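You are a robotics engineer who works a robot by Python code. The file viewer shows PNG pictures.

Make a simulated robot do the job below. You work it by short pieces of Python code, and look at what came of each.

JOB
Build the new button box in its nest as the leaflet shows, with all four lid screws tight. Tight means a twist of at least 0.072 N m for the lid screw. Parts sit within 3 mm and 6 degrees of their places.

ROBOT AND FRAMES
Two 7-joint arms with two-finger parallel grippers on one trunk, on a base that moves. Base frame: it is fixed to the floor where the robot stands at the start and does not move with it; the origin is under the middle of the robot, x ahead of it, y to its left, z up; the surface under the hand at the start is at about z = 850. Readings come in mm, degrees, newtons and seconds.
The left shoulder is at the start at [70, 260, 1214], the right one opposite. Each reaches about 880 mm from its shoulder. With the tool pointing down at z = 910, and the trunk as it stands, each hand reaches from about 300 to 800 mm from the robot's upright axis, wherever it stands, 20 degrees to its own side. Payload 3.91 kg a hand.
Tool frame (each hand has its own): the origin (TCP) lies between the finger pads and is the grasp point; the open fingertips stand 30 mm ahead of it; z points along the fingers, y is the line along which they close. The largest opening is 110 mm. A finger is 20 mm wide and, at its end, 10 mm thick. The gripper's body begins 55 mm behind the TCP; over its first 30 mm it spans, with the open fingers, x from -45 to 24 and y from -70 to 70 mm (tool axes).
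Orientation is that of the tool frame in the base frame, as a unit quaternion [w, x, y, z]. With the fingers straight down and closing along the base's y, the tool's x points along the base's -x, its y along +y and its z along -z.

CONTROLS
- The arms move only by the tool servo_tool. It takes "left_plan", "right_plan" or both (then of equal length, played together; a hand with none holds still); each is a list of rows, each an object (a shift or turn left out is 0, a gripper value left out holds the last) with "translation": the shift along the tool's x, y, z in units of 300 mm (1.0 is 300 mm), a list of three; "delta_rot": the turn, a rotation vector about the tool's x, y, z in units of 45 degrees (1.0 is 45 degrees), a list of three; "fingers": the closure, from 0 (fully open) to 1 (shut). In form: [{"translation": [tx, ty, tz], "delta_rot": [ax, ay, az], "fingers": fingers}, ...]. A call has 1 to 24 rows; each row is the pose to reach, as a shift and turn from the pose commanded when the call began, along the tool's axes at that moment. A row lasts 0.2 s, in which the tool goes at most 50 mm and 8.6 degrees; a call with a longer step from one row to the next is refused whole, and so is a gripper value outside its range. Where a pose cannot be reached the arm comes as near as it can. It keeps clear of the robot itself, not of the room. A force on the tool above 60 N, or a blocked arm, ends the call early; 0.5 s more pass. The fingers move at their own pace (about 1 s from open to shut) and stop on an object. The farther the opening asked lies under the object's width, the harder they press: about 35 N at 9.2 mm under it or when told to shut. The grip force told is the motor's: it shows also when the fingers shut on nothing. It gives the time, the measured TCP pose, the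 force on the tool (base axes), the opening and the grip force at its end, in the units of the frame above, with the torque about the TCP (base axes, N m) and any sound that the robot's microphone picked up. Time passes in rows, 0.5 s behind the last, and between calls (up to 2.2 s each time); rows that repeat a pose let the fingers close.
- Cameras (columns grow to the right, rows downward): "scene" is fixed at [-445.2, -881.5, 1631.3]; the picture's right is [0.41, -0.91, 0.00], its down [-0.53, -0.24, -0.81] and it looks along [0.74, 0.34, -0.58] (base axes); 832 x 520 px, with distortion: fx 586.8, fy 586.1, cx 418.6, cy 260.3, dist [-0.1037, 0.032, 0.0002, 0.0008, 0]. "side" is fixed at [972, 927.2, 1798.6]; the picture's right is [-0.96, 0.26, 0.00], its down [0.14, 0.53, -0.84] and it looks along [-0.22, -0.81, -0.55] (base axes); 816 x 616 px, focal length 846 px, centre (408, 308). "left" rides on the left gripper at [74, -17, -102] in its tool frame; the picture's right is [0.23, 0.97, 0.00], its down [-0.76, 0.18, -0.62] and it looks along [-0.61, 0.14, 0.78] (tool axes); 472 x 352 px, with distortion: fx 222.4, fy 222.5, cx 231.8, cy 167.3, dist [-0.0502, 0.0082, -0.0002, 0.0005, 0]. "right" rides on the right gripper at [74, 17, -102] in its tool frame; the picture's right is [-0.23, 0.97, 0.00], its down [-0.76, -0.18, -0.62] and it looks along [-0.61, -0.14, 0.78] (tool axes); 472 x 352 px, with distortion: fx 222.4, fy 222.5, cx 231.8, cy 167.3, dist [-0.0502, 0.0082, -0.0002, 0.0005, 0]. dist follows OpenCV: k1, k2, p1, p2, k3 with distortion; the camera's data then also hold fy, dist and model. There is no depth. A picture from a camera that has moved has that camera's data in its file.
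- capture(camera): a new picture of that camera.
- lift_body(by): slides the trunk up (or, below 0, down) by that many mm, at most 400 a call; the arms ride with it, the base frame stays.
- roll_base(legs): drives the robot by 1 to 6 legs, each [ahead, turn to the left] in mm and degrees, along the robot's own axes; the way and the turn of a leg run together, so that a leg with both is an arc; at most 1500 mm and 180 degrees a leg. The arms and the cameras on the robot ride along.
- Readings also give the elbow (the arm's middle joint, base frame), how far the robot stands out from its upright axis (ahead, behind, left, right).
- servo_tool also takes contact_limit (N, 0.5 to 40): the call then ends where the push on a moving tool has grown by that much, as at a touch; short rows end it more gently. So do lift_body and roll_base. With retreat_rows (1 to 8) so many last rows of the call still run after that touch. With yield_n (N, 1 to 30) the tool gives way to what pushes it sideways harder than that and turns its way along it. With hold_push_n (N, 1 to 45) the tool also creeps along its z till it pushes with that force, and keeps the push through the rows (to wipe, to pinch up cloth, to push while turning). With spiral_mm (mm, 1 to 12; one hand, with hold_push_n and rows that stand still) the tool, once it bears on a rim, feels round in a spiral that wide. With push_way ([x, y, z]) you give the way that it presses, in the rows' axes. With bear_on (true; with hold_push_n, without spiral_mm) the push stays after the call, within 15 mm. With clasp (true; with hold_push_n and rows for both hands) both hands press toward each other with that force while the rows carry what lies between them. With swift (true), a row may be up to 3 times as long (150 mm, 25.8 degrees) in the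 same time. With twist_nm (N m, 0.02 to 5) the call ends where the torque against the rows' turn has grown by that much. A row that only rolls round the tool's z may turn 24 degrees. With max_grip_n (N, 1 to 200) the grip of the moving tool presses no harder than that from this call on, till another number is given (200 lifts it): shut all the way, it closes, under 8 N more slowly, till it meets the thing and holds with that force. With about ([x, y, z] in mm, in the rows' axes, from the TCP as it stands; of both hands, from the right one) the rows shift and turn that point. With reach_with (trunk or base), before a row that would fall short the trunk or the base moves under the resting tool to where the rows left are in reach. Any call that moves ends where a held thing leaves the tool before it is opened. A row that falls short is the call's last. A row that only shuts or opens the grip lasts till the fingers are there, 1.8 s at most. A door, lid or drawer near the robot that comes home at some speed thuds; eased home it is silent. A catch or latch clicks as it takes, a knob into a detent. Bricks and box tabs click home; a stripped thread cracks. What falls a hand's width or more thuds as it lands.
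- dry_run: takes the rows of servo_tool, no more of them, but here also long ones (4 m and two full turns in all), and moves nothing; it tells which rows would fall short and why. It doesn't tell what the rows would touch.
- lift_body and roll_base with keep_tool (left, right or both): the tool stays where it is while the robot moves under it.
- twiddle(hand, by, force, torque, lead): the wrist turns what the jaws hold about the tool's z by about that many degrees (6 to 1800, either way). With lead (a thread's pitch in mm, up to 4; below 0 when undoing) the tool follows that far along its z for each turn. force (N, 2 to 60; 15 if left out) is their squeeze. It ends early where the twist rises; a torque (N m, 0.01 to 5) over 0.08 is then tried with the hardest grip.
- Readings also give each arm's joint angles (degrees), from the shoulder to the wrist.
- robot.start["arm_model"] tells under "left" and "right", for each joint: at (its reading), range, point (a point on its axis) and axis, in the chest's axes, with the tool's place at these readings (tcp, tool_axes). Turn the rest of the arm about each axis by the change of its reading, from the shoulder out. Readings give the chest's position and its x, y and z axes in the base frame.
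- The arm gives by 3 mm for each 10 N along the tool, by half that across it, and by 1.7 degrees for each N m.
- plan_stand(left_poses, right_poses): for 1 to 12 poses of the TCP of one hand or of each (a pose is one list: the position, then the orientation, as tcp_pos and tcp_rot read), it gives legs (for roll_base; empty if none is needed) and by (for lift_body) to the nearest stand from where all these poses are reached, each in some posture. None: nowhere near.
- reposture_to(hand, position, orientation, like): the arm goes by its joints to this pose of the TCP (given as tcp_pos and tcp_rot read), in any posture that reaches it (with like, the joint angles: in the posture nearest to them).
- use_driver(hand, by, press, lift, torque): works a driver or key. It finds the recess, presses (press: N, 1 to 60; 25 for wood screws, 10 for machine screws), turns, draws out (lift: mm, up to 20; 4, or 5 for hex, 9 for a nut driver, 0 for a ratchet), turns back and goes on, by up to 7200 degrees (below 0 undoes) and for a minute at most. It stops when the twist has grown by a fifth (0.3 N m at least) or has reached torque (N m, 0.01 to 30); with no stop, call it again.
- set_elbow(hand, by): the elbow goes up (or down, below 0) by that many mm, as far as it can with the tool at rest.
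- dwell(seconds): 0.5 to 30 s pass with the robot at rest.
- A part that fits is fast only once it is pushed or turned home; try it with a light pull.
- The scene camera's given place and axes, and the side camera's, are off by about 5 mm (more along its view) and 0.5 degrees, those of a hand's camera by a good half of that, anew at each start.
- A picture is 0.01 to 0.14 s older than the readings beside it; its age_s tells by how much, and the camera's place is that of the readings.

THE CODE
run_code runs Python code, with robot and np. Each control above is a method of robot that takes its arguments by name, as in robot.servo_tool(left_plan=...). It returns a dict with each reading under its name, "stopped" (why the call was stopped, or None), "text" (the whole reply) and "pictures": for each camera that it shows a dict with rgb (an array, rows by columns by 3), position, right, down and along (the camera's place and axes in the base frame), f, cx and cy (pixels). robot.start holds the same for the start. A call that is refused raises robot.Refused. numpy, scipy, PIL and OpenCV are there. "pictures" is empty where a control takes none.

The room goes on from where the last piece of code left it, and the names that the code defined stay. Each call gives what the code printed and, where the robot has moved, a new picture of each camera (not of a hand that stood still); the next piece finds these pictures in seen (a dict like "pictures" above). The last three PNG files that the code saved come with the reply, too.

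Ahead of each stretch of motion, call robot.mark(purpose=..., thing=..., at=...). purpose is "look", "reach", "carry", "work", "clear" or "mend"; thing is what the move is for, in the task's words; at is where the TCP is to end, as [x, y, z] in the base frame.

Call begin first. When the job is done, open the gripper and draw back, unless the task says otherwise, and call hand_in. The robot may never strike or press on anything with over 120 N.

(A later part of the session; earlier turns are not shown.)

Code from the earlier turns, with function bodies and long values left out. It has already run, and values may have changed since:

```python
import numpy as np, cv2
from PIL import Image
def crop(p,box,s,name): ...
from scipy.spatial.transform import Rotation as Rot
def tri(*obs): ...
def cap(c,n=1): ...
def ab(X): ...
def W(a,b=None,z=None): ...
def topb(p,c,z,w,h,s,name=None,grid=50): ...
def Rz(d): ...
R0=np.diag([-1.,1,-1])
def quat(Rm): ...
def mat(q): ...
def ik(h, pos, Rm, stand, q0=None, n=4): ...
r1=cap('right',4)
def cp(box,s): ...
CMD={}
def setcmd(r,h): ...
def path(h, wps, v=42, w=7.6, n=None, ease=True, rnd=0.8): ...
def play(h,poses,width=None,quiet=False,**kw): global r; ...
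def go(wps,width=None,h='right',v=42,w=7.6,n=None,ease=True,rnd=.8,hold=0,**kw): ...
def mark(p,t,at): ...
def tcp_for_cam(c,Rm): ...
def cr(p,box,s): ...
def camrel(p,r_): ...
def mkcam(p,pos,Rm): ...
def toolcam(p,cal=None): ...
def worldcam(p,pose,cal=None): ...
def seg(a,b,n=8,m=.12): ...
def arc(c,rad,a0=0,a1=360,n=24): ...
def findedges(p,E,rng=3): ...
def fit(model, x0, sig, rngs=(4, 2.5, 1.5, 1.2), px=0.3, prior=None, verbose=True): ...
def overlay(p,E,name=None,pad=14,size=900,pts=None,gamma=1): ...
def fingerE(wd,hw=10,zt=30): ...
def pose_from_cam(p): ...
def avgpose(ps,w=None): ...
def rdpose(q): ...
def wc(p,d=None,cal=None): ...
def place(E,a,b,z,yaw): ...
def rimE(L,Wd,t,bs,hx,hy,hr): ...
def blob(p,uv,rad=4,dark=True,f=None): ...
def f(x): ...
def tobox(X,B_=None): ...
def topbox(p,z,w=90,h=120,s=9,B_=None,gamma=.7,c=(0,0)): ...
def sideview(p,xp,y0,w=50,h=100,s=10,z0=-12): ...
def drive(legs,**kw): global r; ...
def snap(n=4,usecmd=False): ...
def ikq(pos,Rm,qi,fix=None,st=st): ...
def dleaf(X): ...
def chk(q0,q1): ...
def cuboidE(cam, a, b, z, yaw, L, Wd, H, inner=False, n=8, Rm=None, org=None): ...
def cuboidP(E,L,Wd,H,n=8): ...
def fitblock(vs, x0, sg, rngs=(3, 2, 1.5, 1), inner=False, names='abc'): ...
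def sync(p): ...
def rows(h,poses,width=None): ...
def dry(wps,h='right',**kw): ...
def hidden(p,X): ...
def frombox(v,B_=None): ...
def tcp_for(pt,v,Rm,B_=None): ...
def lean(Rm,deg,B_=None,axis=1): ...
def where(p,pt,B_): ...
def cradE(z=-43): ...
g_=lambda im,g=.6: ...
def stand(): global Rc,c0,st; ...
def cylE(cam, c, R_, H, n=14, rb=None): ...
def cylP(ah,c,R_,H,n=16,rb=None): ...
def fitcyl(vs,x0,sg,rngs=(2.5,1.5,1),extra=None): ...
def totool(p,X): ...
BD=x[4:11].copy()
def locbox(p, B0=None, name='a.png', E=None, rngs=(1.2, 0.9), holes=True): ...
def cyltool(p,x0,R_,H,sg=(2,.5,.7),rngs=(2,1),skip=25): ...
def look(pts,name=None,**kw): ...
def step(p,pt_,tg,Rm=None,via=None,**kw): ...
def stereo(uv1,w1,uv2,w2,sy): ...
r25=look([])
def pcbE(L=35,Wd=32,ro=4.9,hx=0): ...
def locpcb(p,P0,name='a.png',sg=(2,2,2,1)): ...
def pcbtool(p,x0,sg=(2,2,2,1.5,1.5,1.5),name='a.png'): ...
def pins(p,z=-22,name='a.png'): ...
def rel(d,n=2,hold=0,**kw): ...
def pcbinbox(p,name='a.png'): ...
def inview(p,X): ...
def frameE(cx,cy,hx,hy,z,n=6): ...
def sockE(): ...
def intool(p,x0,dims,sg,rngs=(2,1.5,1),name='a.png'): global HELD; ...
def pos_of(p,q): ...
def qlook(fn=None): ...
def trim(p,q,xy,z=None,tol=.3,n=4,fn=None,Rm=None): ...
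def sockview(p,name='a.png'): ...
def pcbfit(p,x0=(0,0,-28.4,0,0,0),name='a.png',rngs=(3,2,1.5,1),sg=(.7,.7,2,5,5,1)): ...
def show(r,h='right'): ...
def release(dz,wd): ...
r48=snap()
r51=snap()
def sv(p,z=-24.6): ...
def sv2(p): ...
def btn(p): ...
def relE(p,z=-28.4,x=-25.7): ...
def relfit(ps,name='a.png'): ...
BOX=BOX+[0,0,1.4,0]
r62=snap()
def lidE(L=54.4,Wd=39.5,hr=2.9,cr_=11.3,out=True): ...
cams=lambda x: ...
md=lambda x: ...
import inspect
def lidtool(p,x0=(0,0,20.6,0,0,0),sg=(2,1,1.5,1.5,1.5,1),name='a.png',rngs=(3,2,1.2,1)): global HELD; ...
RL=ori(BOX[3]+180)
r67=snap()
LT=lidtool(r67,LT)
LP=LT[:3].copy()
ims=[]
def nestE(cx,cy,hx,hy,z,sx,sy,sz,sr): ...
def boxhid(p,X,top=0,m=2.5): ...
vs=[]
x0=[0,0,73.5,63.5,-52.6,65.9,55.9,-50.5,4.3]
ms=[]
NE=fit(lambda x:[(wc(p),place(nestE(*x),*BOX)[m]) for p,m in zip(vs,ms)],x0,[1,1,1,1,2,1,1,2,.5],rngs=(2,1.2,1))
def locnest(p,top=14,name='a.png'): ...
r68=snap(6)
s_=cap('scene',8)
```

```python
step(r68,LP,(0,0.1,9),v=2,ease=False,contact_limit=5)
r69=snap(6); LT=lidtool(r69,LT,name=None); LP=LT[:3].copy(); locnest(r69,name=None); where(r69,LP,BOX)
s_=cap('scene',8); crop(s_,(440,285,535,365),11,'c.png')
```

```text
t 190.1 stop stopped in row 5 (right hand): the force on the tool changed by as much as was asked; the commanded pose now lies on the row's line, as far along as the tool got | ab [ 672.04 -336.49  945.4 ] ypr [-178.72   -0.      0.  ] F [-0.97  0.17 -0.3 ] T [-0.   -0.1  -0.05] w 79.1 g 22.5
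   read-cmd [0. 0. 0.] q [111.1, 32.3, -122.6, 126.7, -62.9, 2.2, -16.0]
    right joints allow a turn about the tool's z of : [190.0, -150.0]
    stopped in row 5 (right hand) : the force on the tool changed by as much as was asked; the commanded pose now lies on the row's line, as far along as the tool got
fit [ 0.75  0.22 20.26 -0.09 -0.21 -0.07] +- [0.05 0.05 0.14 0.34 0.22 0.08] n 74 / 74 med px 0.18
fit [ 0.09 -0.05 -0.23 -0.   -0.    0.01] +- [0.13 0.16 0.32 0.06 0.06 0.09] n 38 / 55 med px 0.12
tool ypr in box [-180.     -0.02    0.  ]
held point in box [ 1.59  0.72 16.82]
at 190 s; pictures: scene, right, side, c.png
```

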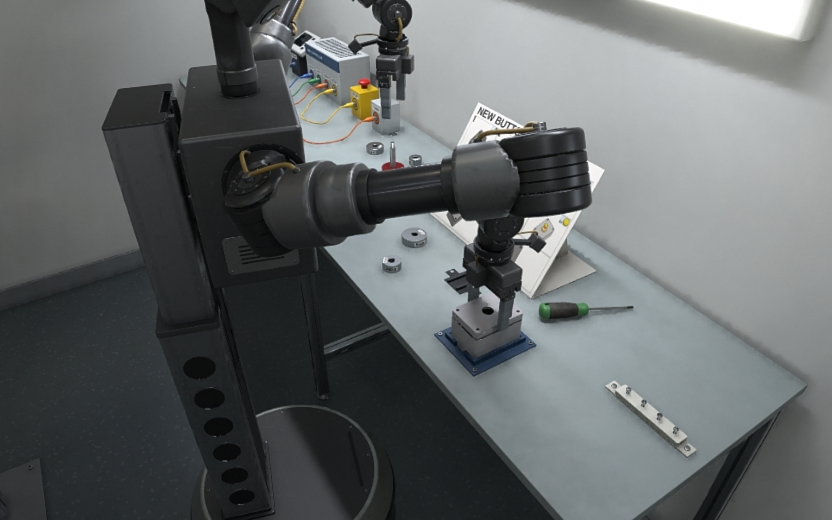

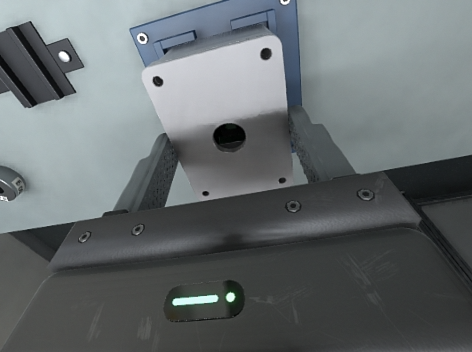

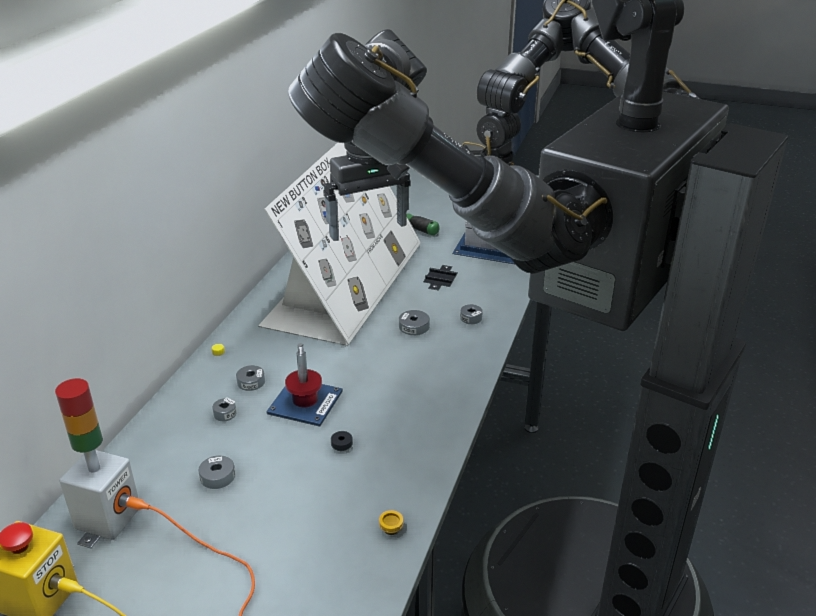

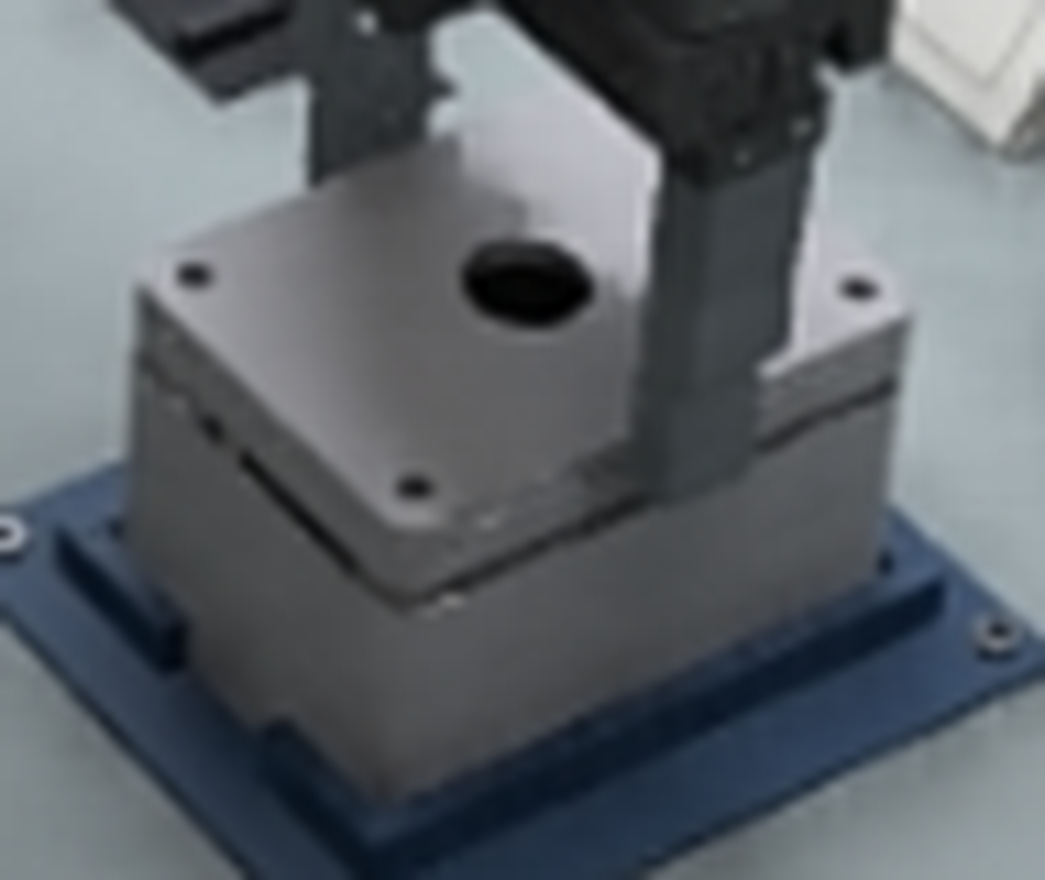

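```python
step(r69,LP,(0.2,0.15,16.8),n=1)
r70=snap(6); locnest(r70,name=None); where(r70,LP,BOX)
```

```text
t 190.6 stop None | ab [ 668.98 -336.31  945.9 ] ypr [-178.72    0.03   -0.11] F [-0.63  0.9  -1.4 ] T [ 0.01 -0.   -0.02] w 79.1 g 21.9
   read-cmd [-2.22  0.94  0.22] q [111.1, 32.6, -122.7, 127.2, -62.9, 2.0, -15.8]
    right joints allow a turn about the tool's z of : [180.0, -150.0]
fit [ 1.02 -0.6  -0.37 -0.   -0.    0.09] +- [0.16 0.17 0.34 0.06 0.06 0.12] n 33 / 56 med px 0.20
tool ypr in box [-179.97    0.     -0.07]
held point in box [-1.06  0.11 16.79]
at 191 s; pictures: scene, side
```

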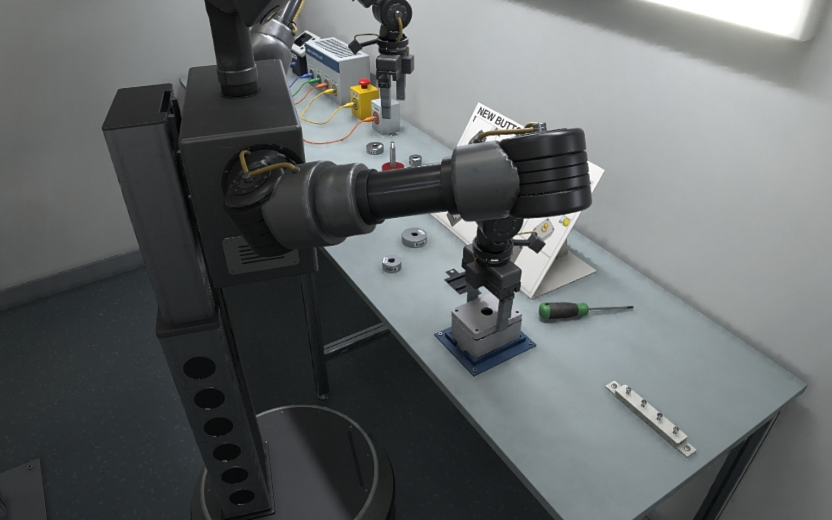

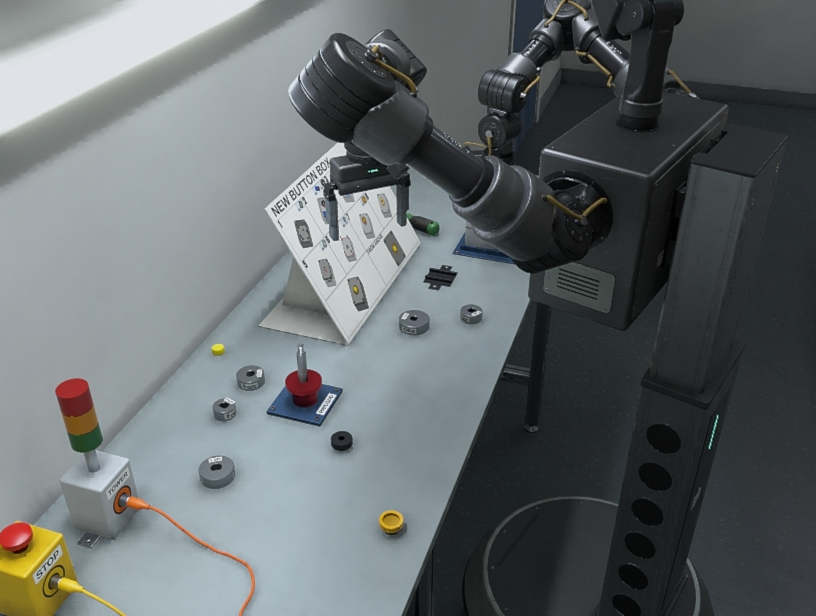

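```python
step(r70,LP,(-0.8,0.1,10),via=[(-0.8,0.1,16.2)],n=6,contact_limit=6)
r71=snap(6); LT=lidtool(r71,LT,name=None); LP=LT[:3].copy(); locnest(r71,name=None); where(r71,LP,BOX)
s_=cap('scene',8); crop(s_,(440,285,535,365),11,'c.png')
```

```text
t 191.9 stop stopped in row 4 (right hand): the force on the tool changed by as much as was asked; the commanded pose now lies on the row's line, as far along as the tool got | ab [ 669.91 -337.98  944.6 ] ypr [-178.72    0.03   -0.11] F [-0.41  0.93 -1.  ] T [ 0.03 -0.02 -0.01] w 79.1 g 22.2
   read-cmd [0. 0. 0.] q [110.9, 32.5, -122.6, 127.1, -63.0, 2.0, -15.9]
    right joints allow a turn about the tool's z of : [180.0, -150.0]
    stopped in row 4 (right hand) : the force on the tool changed by as much as was asked; the commanded pose now lies on the row's line, as far along as the tool got
fit [ 0.75  0.22 20.29  0.31 -0.93  0.03] +- [0.06 0.06 0.14 0.4  0.22 0.09] n 73 / 74 med px 0.21
fit [ 0.77  0.62  0.23  0.   -0.    0.06] +- [0.16 0.17 0.33 0.06 0.06 0.13] n 32 / 55 med px 0.10
tool ypr in box [-179.98    0.04   -0.05]
held point in box [-0.86 -0.01 15.99]
at 192 s; pictures: scene, side, c.png
```

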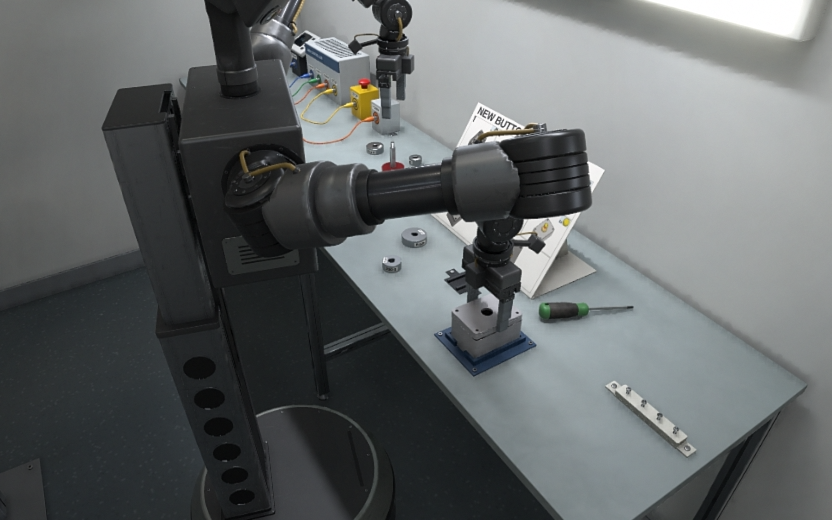

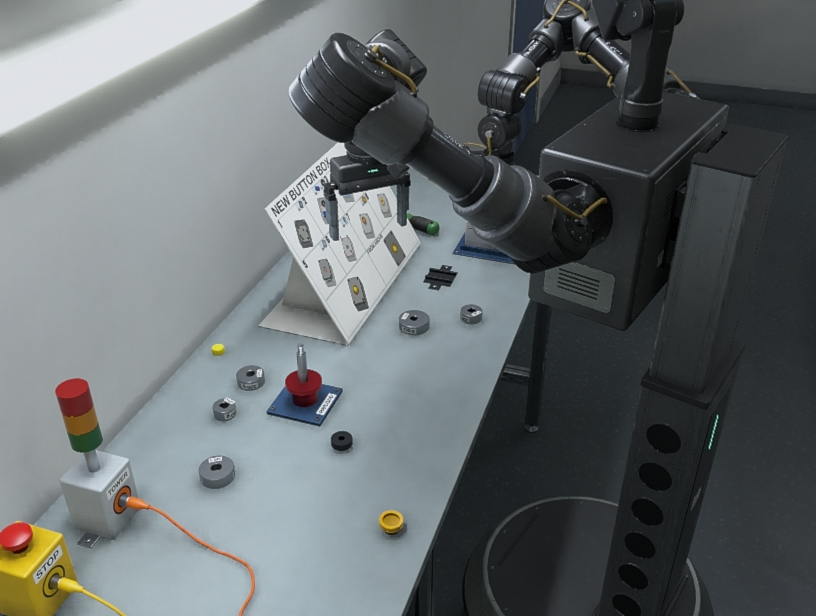

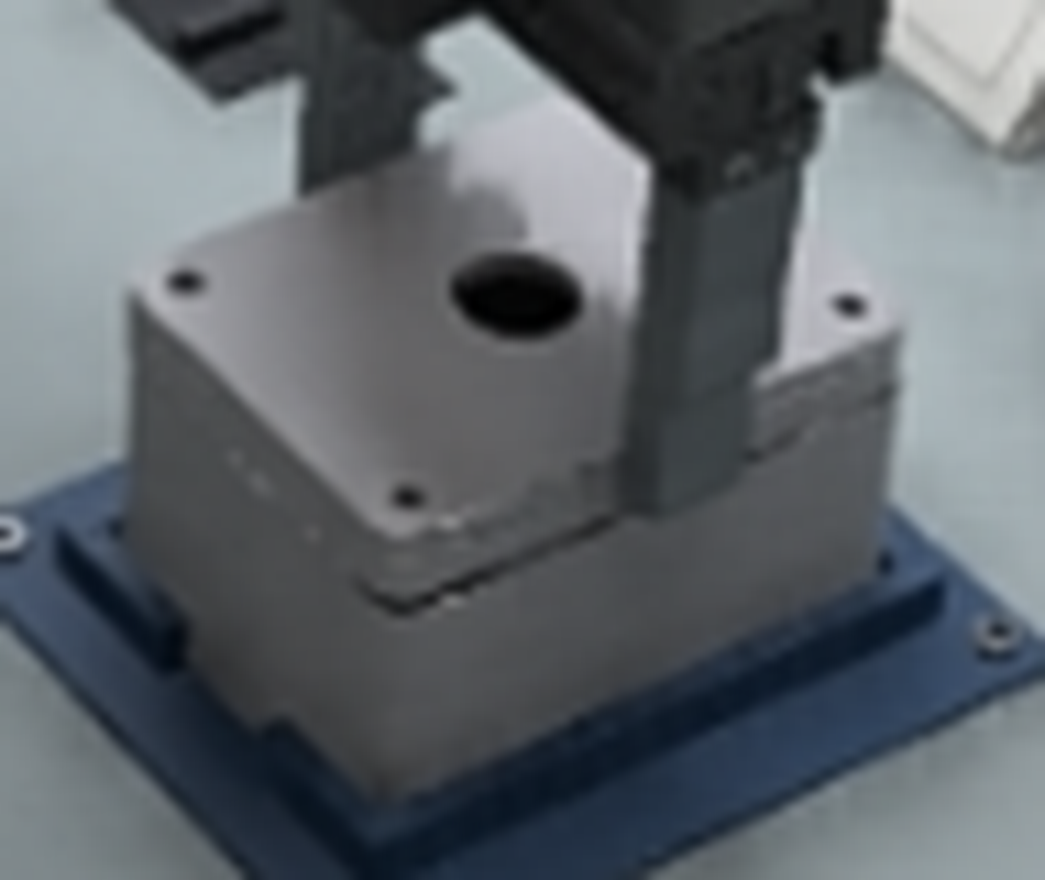

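```python
sync(r71); Rm=r71['pose'][1]
ps=[(W(tcp_for(LP,u,Rm)),Rm) for u in [(-0.3,0.05,15.8),(0,0.1,15.5),(0.1,0.1,15),(0.1,0.1,14),(0.1,0.1,12.8),(0.1,0.1,11.5),(0.1,0.1,10.2),(0.1,0.1,9)]]
play('right',ps,contact_limit=7)
r72=snap(6); LT=lidtool(r72,LT,name=None); LP=LT[:3].copy(); locnest(r72,name=None); where(r72,LP,BOX)
s_=cap('scene',8); crop(s_,(440,285,535,365),11,'c.png')
```

```text
t 194.0 stop stopped in row 8 (right hand): the force on the tool changed by as much as was asked; the commanded pose now lies on the row's line, as far along as the tool got | ab [ 670.79 -336.63  942.8 ] ypr [-178.83   -0.51    0.09] F [ 0.43 -0.43  0.7 ] T [ 0.03  0.07 -0.03] w 79.1 g 22.5
   read-cmd [0. 0. 0.] q [110.5, 32.5, -122.5, 127.1, -62.9, 1.0, -15.8]
    right joints allow a turn about the tool's z of : [190.0, -150.0]
    stopped in row 8 (right hand) : the force on the tool changed by as much as was asked; the commanded pose now lies on the row's line, as far along as the tool got
fit [ 0.75  0.25 20.17  0.27 -0.62  0.02] +- [0.05 0.05 0.14 0.38 0.22 0.08] n 74 / 74 med px 0.20
fit [ 0.63 -0.69 -0.24 -0.   -0.   -0.  ] +- [0.12 0.16 0.31 0.06 0.06 0.09] n 38 / 55 med px 0.11
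tool ypr in box [179.89  -0.56   0.05]
held point in box [ 0.94  0.5  13.83]
at 194 s; pictures: scene, side, c.png
```

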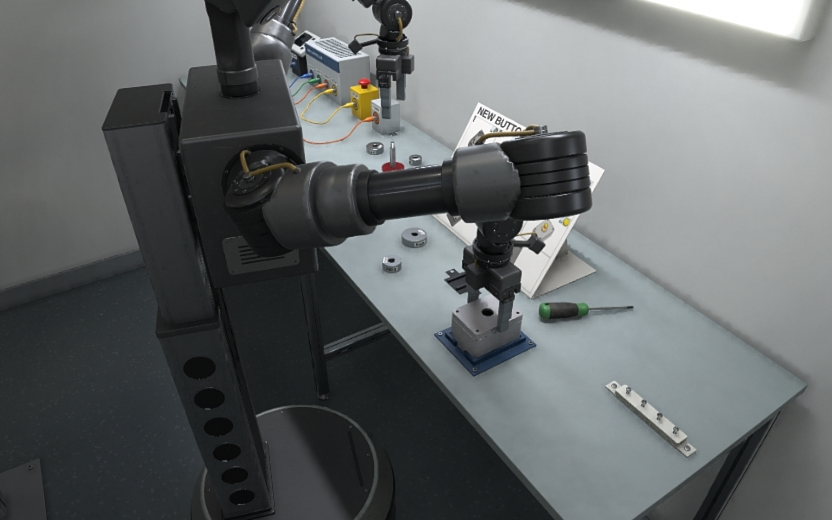

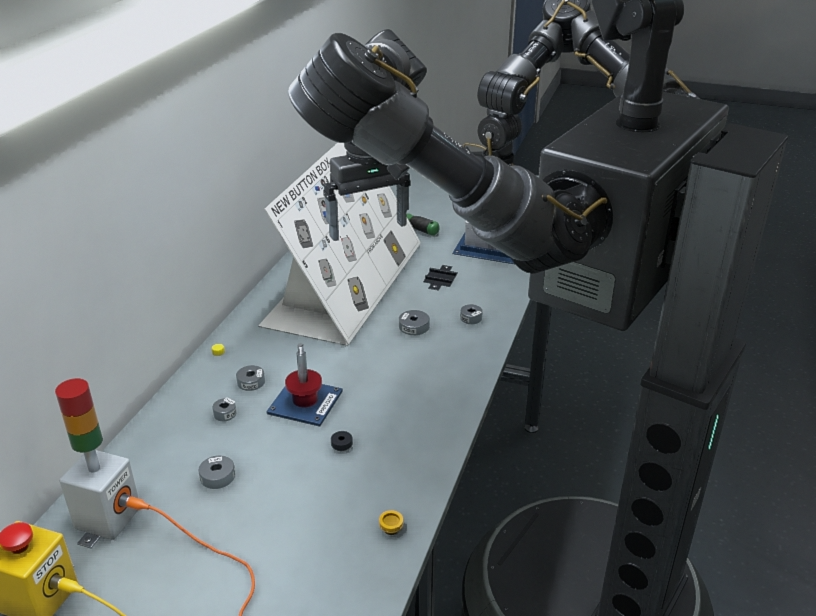

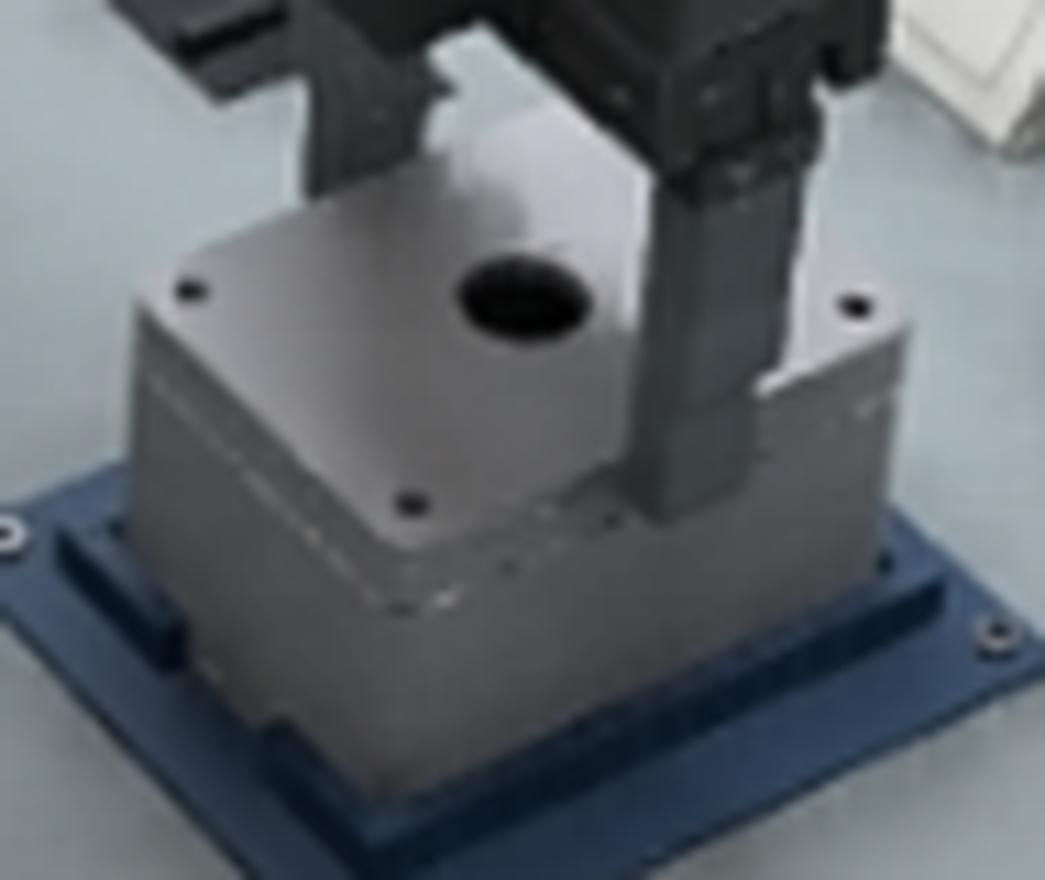

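```python
mark('work','lid',tcp_for(LP,(0.6,0.3,13.5),RL))
step(r72,LP,(0.8,0.4,7.5),v=1.6,ease=False,contact_limit=15)
r73=snap(6); LT=lidtool(r73,LT,name=None); LP=LT[:3].copy(); locnest(r73,name=None); where(r73,LP,BOX)
Rl=Rz(35-BOX[3])@r73['pose'][1]@Rot.from_rotvec(np.radians(LT[3:])).as_matrix()@R0; print('lid ypr',Rot.from_matrix(Rl).as_euler('ZYX',degrees=True))
s_=cap('scene',8); crop(s_,(440,285,535,365),11,'c.png')
Image.fromarray(np.vstack([topbox(wc(p),0,100,30,12,c=(52,0),gamma=1.3) for p in (r67,r72,r73)])).save('b.png')
```

```text
t 194.9 stop None | ab [ 670.86 -337.07  942.7 ] ypr [-178.72   -0.54    0.2 ] F [ 0.94 -2.39 14.1 ] T [-0.08 -0.07  0.04] w 79.1 g 22.0
   read-cmd [-0.75 -0.12  6.41] q [110.4, 32.6, -122.5, 126.8, -63.0, 1.1, -16.1]
    right joints allow a turn about the tool's z of : [190.0, -150.0]
fit [ 0.74  0.23 20.2   0.41 -0.68  0.05] +- [0.05 0.05 0.15 0.39 0.21 0.09] n 72 / 74 med px 0.19
fit [ 0.54 -0.61 -0.31 -0.   -0.   -0.03] +- [0.12 0.16 0.31 0.06 0.06 0.09] n 38 / 55 med px 0.13
tool ypr in box [179.92  -0.56   0.11]
held point in box [ 0.86  0.13 13.65]
lid ypr [179.87  -0.12  -0.31]
at 195 s; pictures: scene, side, c.png, b.png
```

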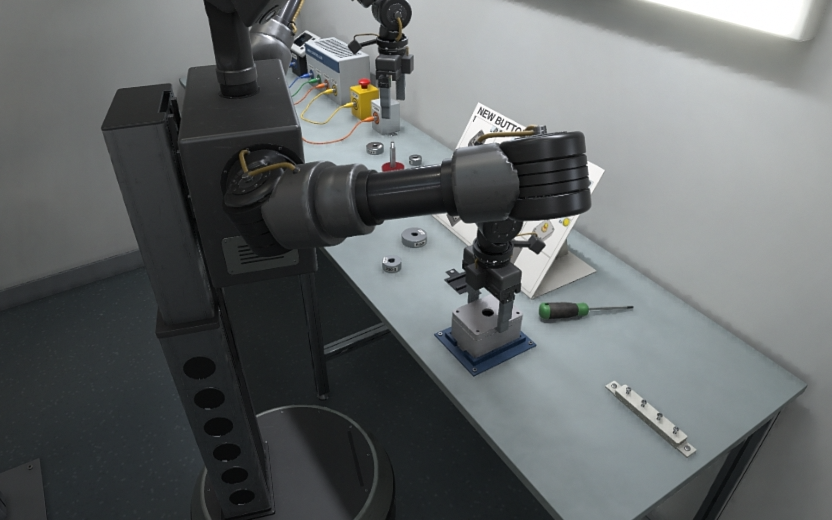

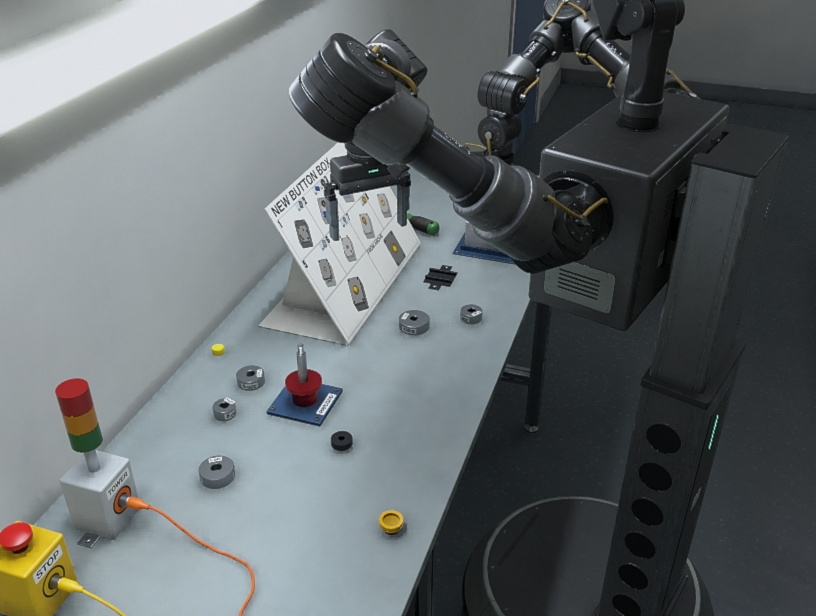

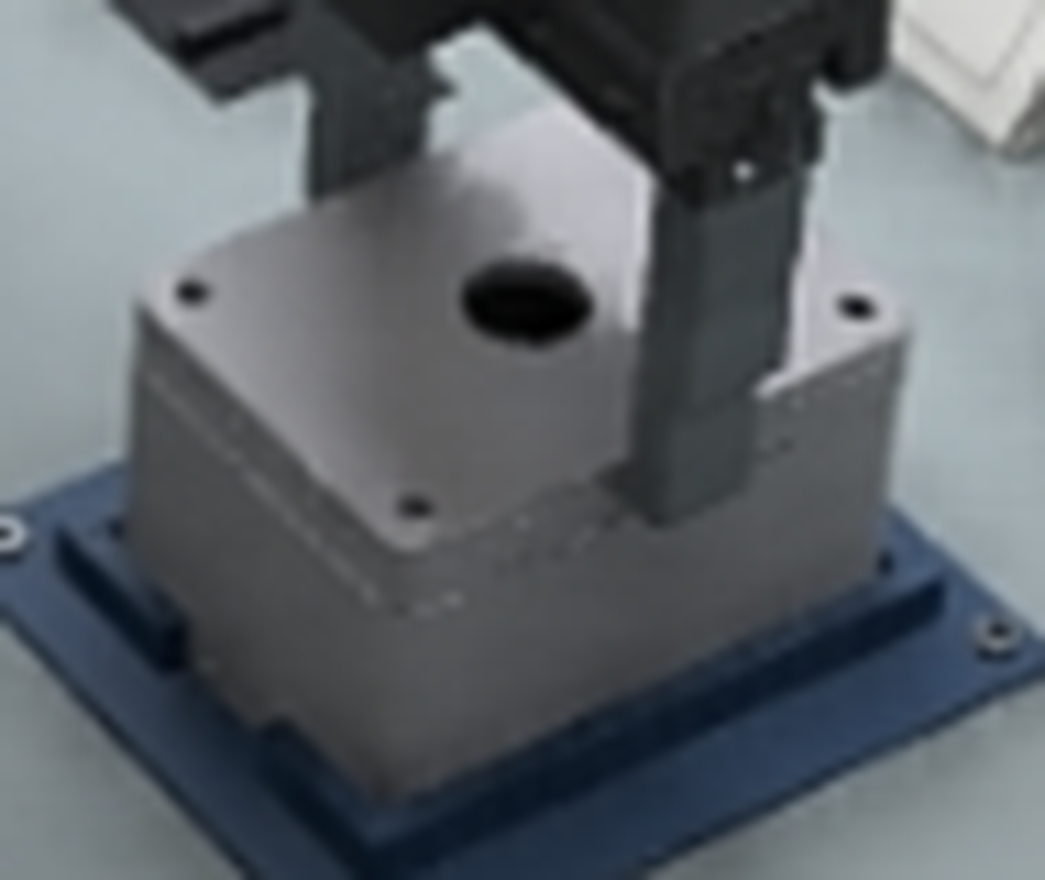

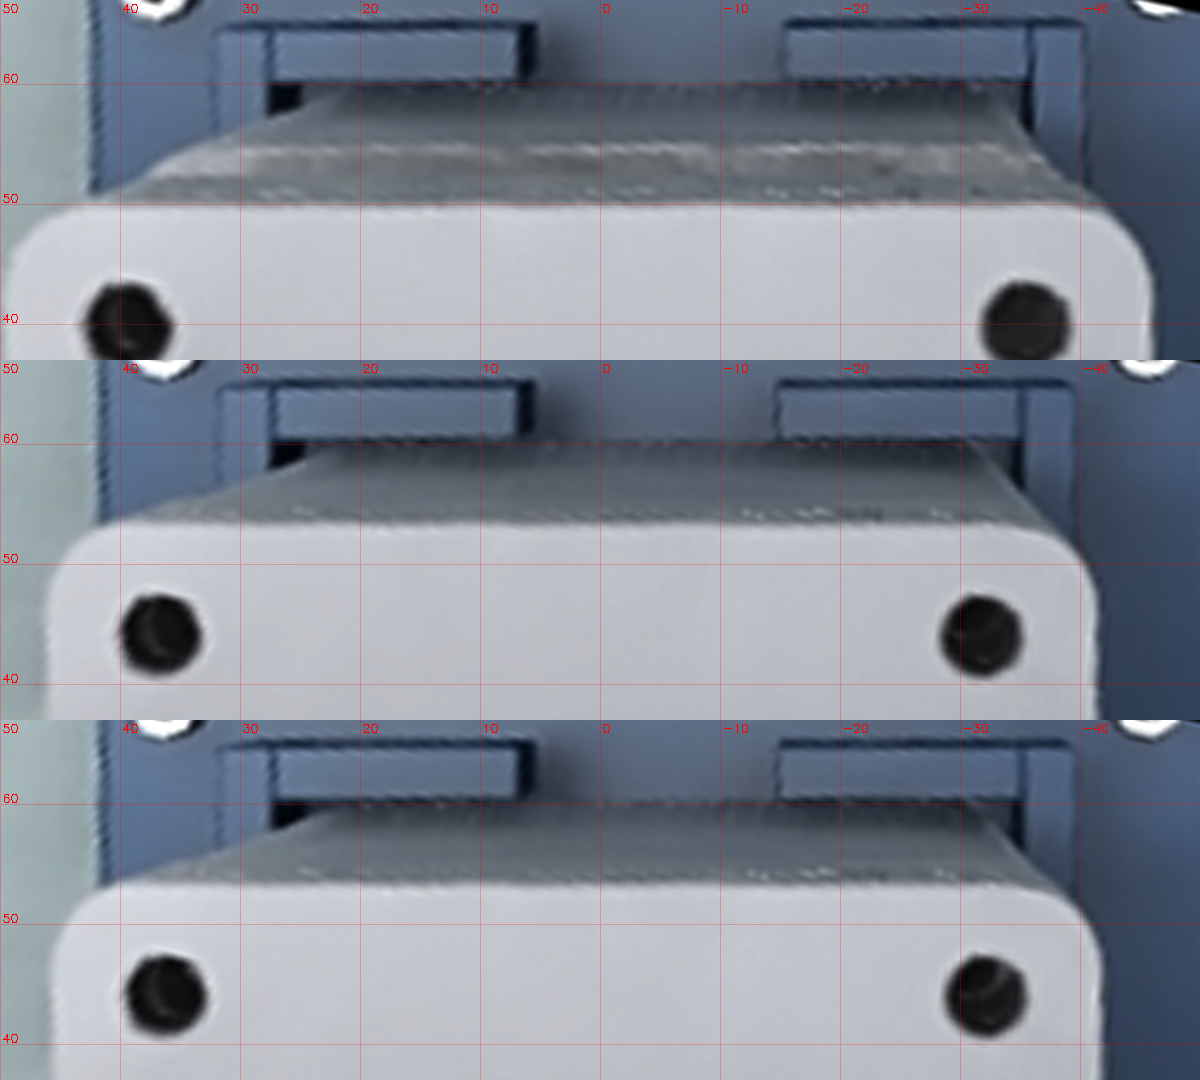

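```python
rel((-1.0,0,5.6),n=3)
r74=snap(6); LT=lidtool(r74,LT,name=None); LP=LT[:3].copy(); locnest(r74,name=None); where(r74,LP,BOX)
Rl=Rz(35-BOX[3])@r74['pose'][1]@Rot.from_rotvec(np.radians(LT[3:])).as_matrix()@R0; print('lid ypr',Rot.from_matrix(Rl).as_euler('ZYX',degrees=True))
s_=cap('scene',8); crop(s_,(440,285,535,365),11,'c.png')
```

```text
t 195.8 stop None | ab [ 670.72 -338.27  942.9 ] ypr [-178.72   -0.33   -0.1 ] F [0.36 1.23 0.8 ] T [-0.05 -0.09  0.03] w 79.1 g 22.7
   read-cmd [ 0.11 -1.32  1.01] q [110.5, 32.8, -122.4, 127.1, -63.1, 1.4, -16.1]
    right joints allow a turn about the tool's z of : [190.0, -150.0]
fit [ 0.74  0.22 20.2   0.29 -0.67  0.04] +- [0.05 0.05 0.14 0.38 0.22 0.08] n 74 / 74 med px 0.19
fit [ 0.58  0.01 -0.67 -0.    0.   -0.03] +- [0.13 0.16 0.31 0.06 0.06 0.1 ] n 35 / 55 med px 0.10
tool ypr in box [-179.97   -0.35   -0.14]
held point in box [-0.17 -0.43 13.95]
lid ypr [179.99  -0.32  -0.44]
at 196 s; pictures: scene, side, c.png
```

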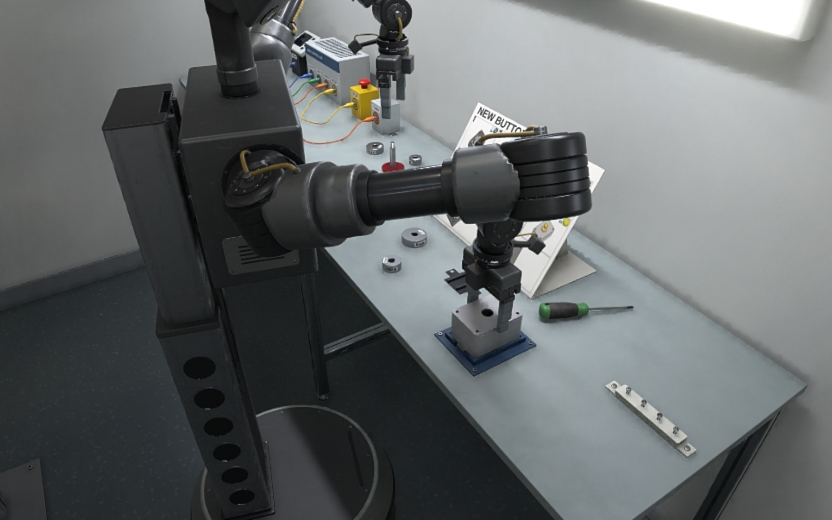

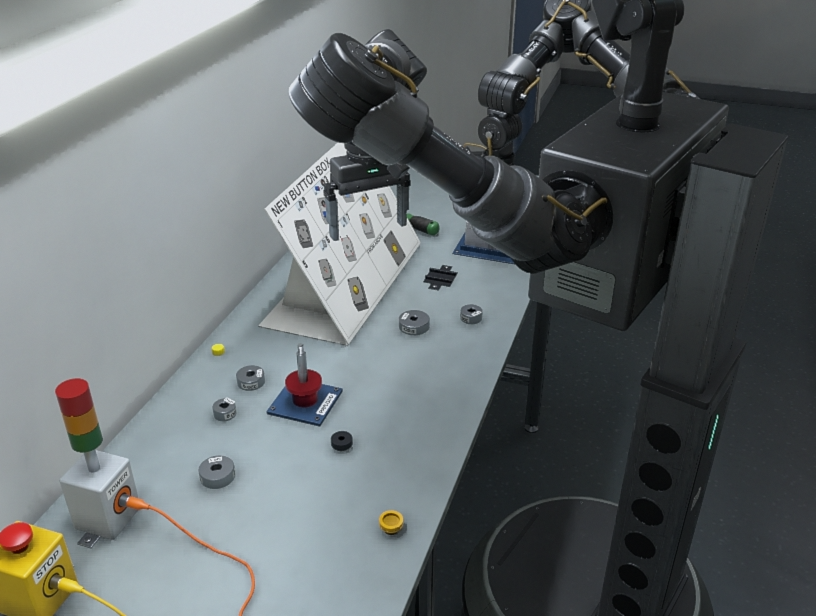

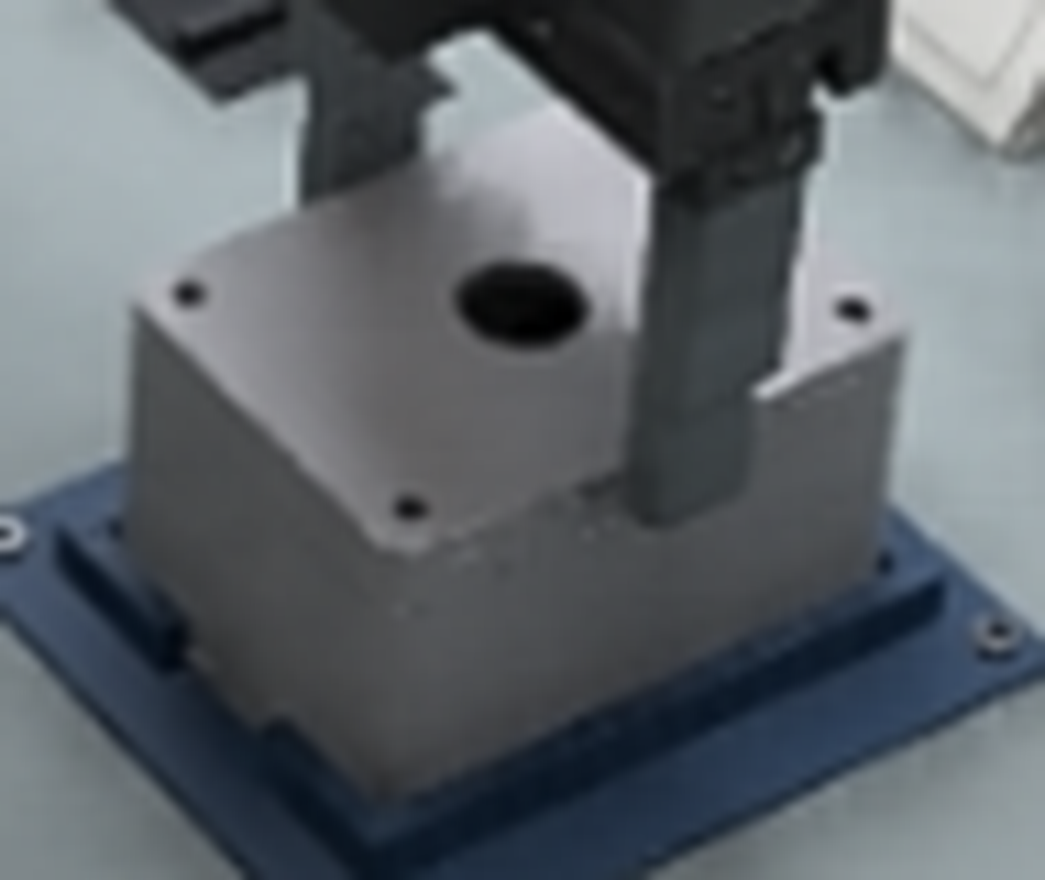

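```python
c48,c51,c25,c1=wc(r48),wc(r51),wc(r25),(wc(r1) if 'pose' in r1 else r1)
def px_(org,u,v): return np.array([org[0]-45+(u+.5)/6-.5,org[1]-45+(v+.5)/6-.5])
o48,o51,o1,o25=(159,75),(93,56),(83,138),(24,164)
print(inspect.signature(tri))
for nm,obs in [('s2 top',[(c48,px_(o48,188,174)),(c51,px_(o51,872-540,306)),(c25,px_(o25,843-540,850-540))]),('s3 top',[(c48,px_(o48,263,366)),(c51,px_(o51,686-540,326)),(c25,px_(o25,714-540,858-540))]),
 ('s2 foot',[(c48,px_(o48,209,153)),(c51,px_(o51,905-540,294)),(c25,px_(o25,872-540,827-540))])]:
    X,e=tri(obs); print(nm,ab(X),e)
Image.fromarray(np.hstack([topb(c,(794,-630),877,150,60,8,grid=10).transpose(1,0,2) for c in (c48,c51,c25)]).transpose(1,0,2)).save('a.png')
```

```text
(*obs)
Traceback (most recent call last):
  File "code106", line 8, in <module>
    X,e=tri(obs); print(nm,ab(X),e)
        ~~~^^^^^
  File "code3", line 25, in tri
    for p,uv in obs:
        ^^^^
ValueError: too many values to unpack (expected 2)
at 196 s; pictures: none, as the robot has not moved
```

```python
for nm,obs in [('s2 top',[(c48,px_(o48,188,174)),(c51,px_(o51,872-540,306)),(c25,px_(o25,843-540,858-540))]),('s3 top',[(c48,px_(o48,263,366)),(c51,px_(o51,686-540,326)),(c25,px_(o25,714-540,862-540))]),
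 ('s2 foot',[(c48,px_(o48,209,153)),(c51,px_(o51,905-540,294)),(c25,px_(o25,872-540,827-540))])]:
    X,e=tri(*obs); print(nm,ab(X),e)
Image.fromarray(np.vstack([topb(c,(794,-630),877,150,50,7,grid=10) for c in (c48,c51,c25)])).save('a.png')
```

```text
s2 top [ 809.2  -641.36  849.17] [6.0, 10.74, 7.86]
s3 top [ 789.31 -627.6   897.5 ] [3.54, 7.22, 6.75]
s2 foot [ 809.29 -641.93  836.22] [6.31, 11.14, 8.12]
at 196 s; pictures: a.png
```

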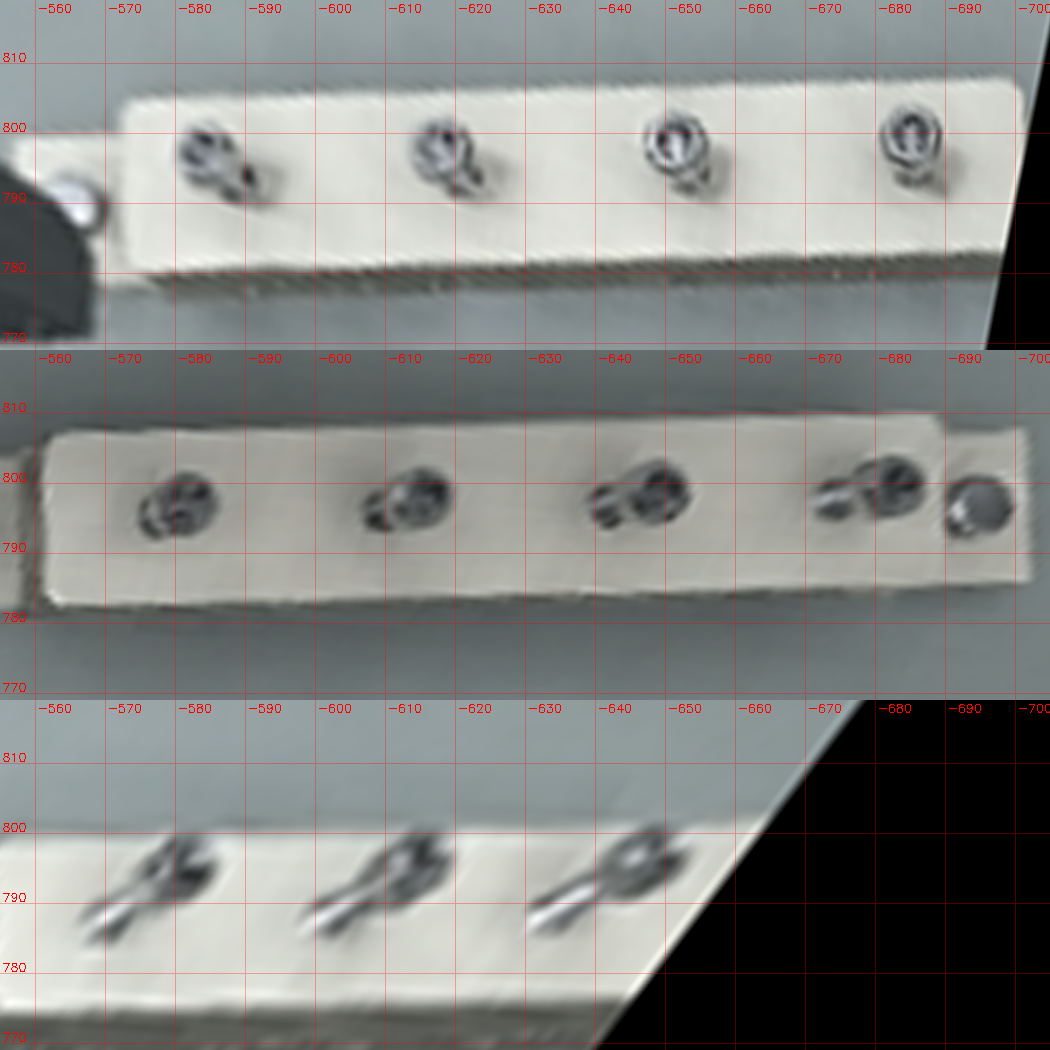

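```python
SC=[(797,-583),(797.6,-616.7),(798.3,-650.4),(799.1,-684)]
p0=ab(CMD['right'][0])
mark('clear','lid',p0+[0,0,25]); release(0,92); HELD=None
mark('reach','lid screw 1',(*SC[0],900))
wps=[(p0+[0,0,28],RL),((740,-470,968),None),((*SC[0],926),RL)]
ps=path('right',wps,40,8.3,rnd=.5); print(len(ps),[ab(p[0]).round() for p in ps])
if dry(wps): play('right',ps,[92,92]+[24]*(len(ps)-2))
r75=snap(6); crop(r75,(0,0,472,352),2.2,'a.png'); topb(wc(r75),(797,-620),876,130,50,8,'b.png',grid=10);
```

```text
t 196.9 stop None | ab [ 670.97 -338.09  942.9 ] ypr [-178.72    0.04    0.25] F [ 0.06 -0.08 -1.2 ] T [ 0.04  0.   -0.01] w 92.5 g 0.1
9 [array([ 672., -339.,  959.]), array([ 685., -364.,  970.]), array([ 703., -398.,  969.]), array([ 721., -433.,  969.]), array([ 739., -467.,  967.]), array([ 755., -501.,  957.]), array([ 772., -534.,  944.]), array([ 789., -567.,  932.]), array([ 797., -583.,  926.])]
every row is in reach
t 199.2 stop None | ab [ 795.71 -582.67  926.3 ] ypr [-178.61    0.58    0.06] F [0.18 0.61 0.4 ] T [ 0.01  0.02 -0.01] w 29.6 g 0.0
   read-cmd [-1.29  0.33  0.3 ] q [103.1, 37.1, -128.3, 66.8, -66.2, 21.4, -75.5]
    right joints allow a turn about the tool's z of : [250.0, -100.0]
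at 199 s; pictures: scene, right, side, a.png, b.png
```

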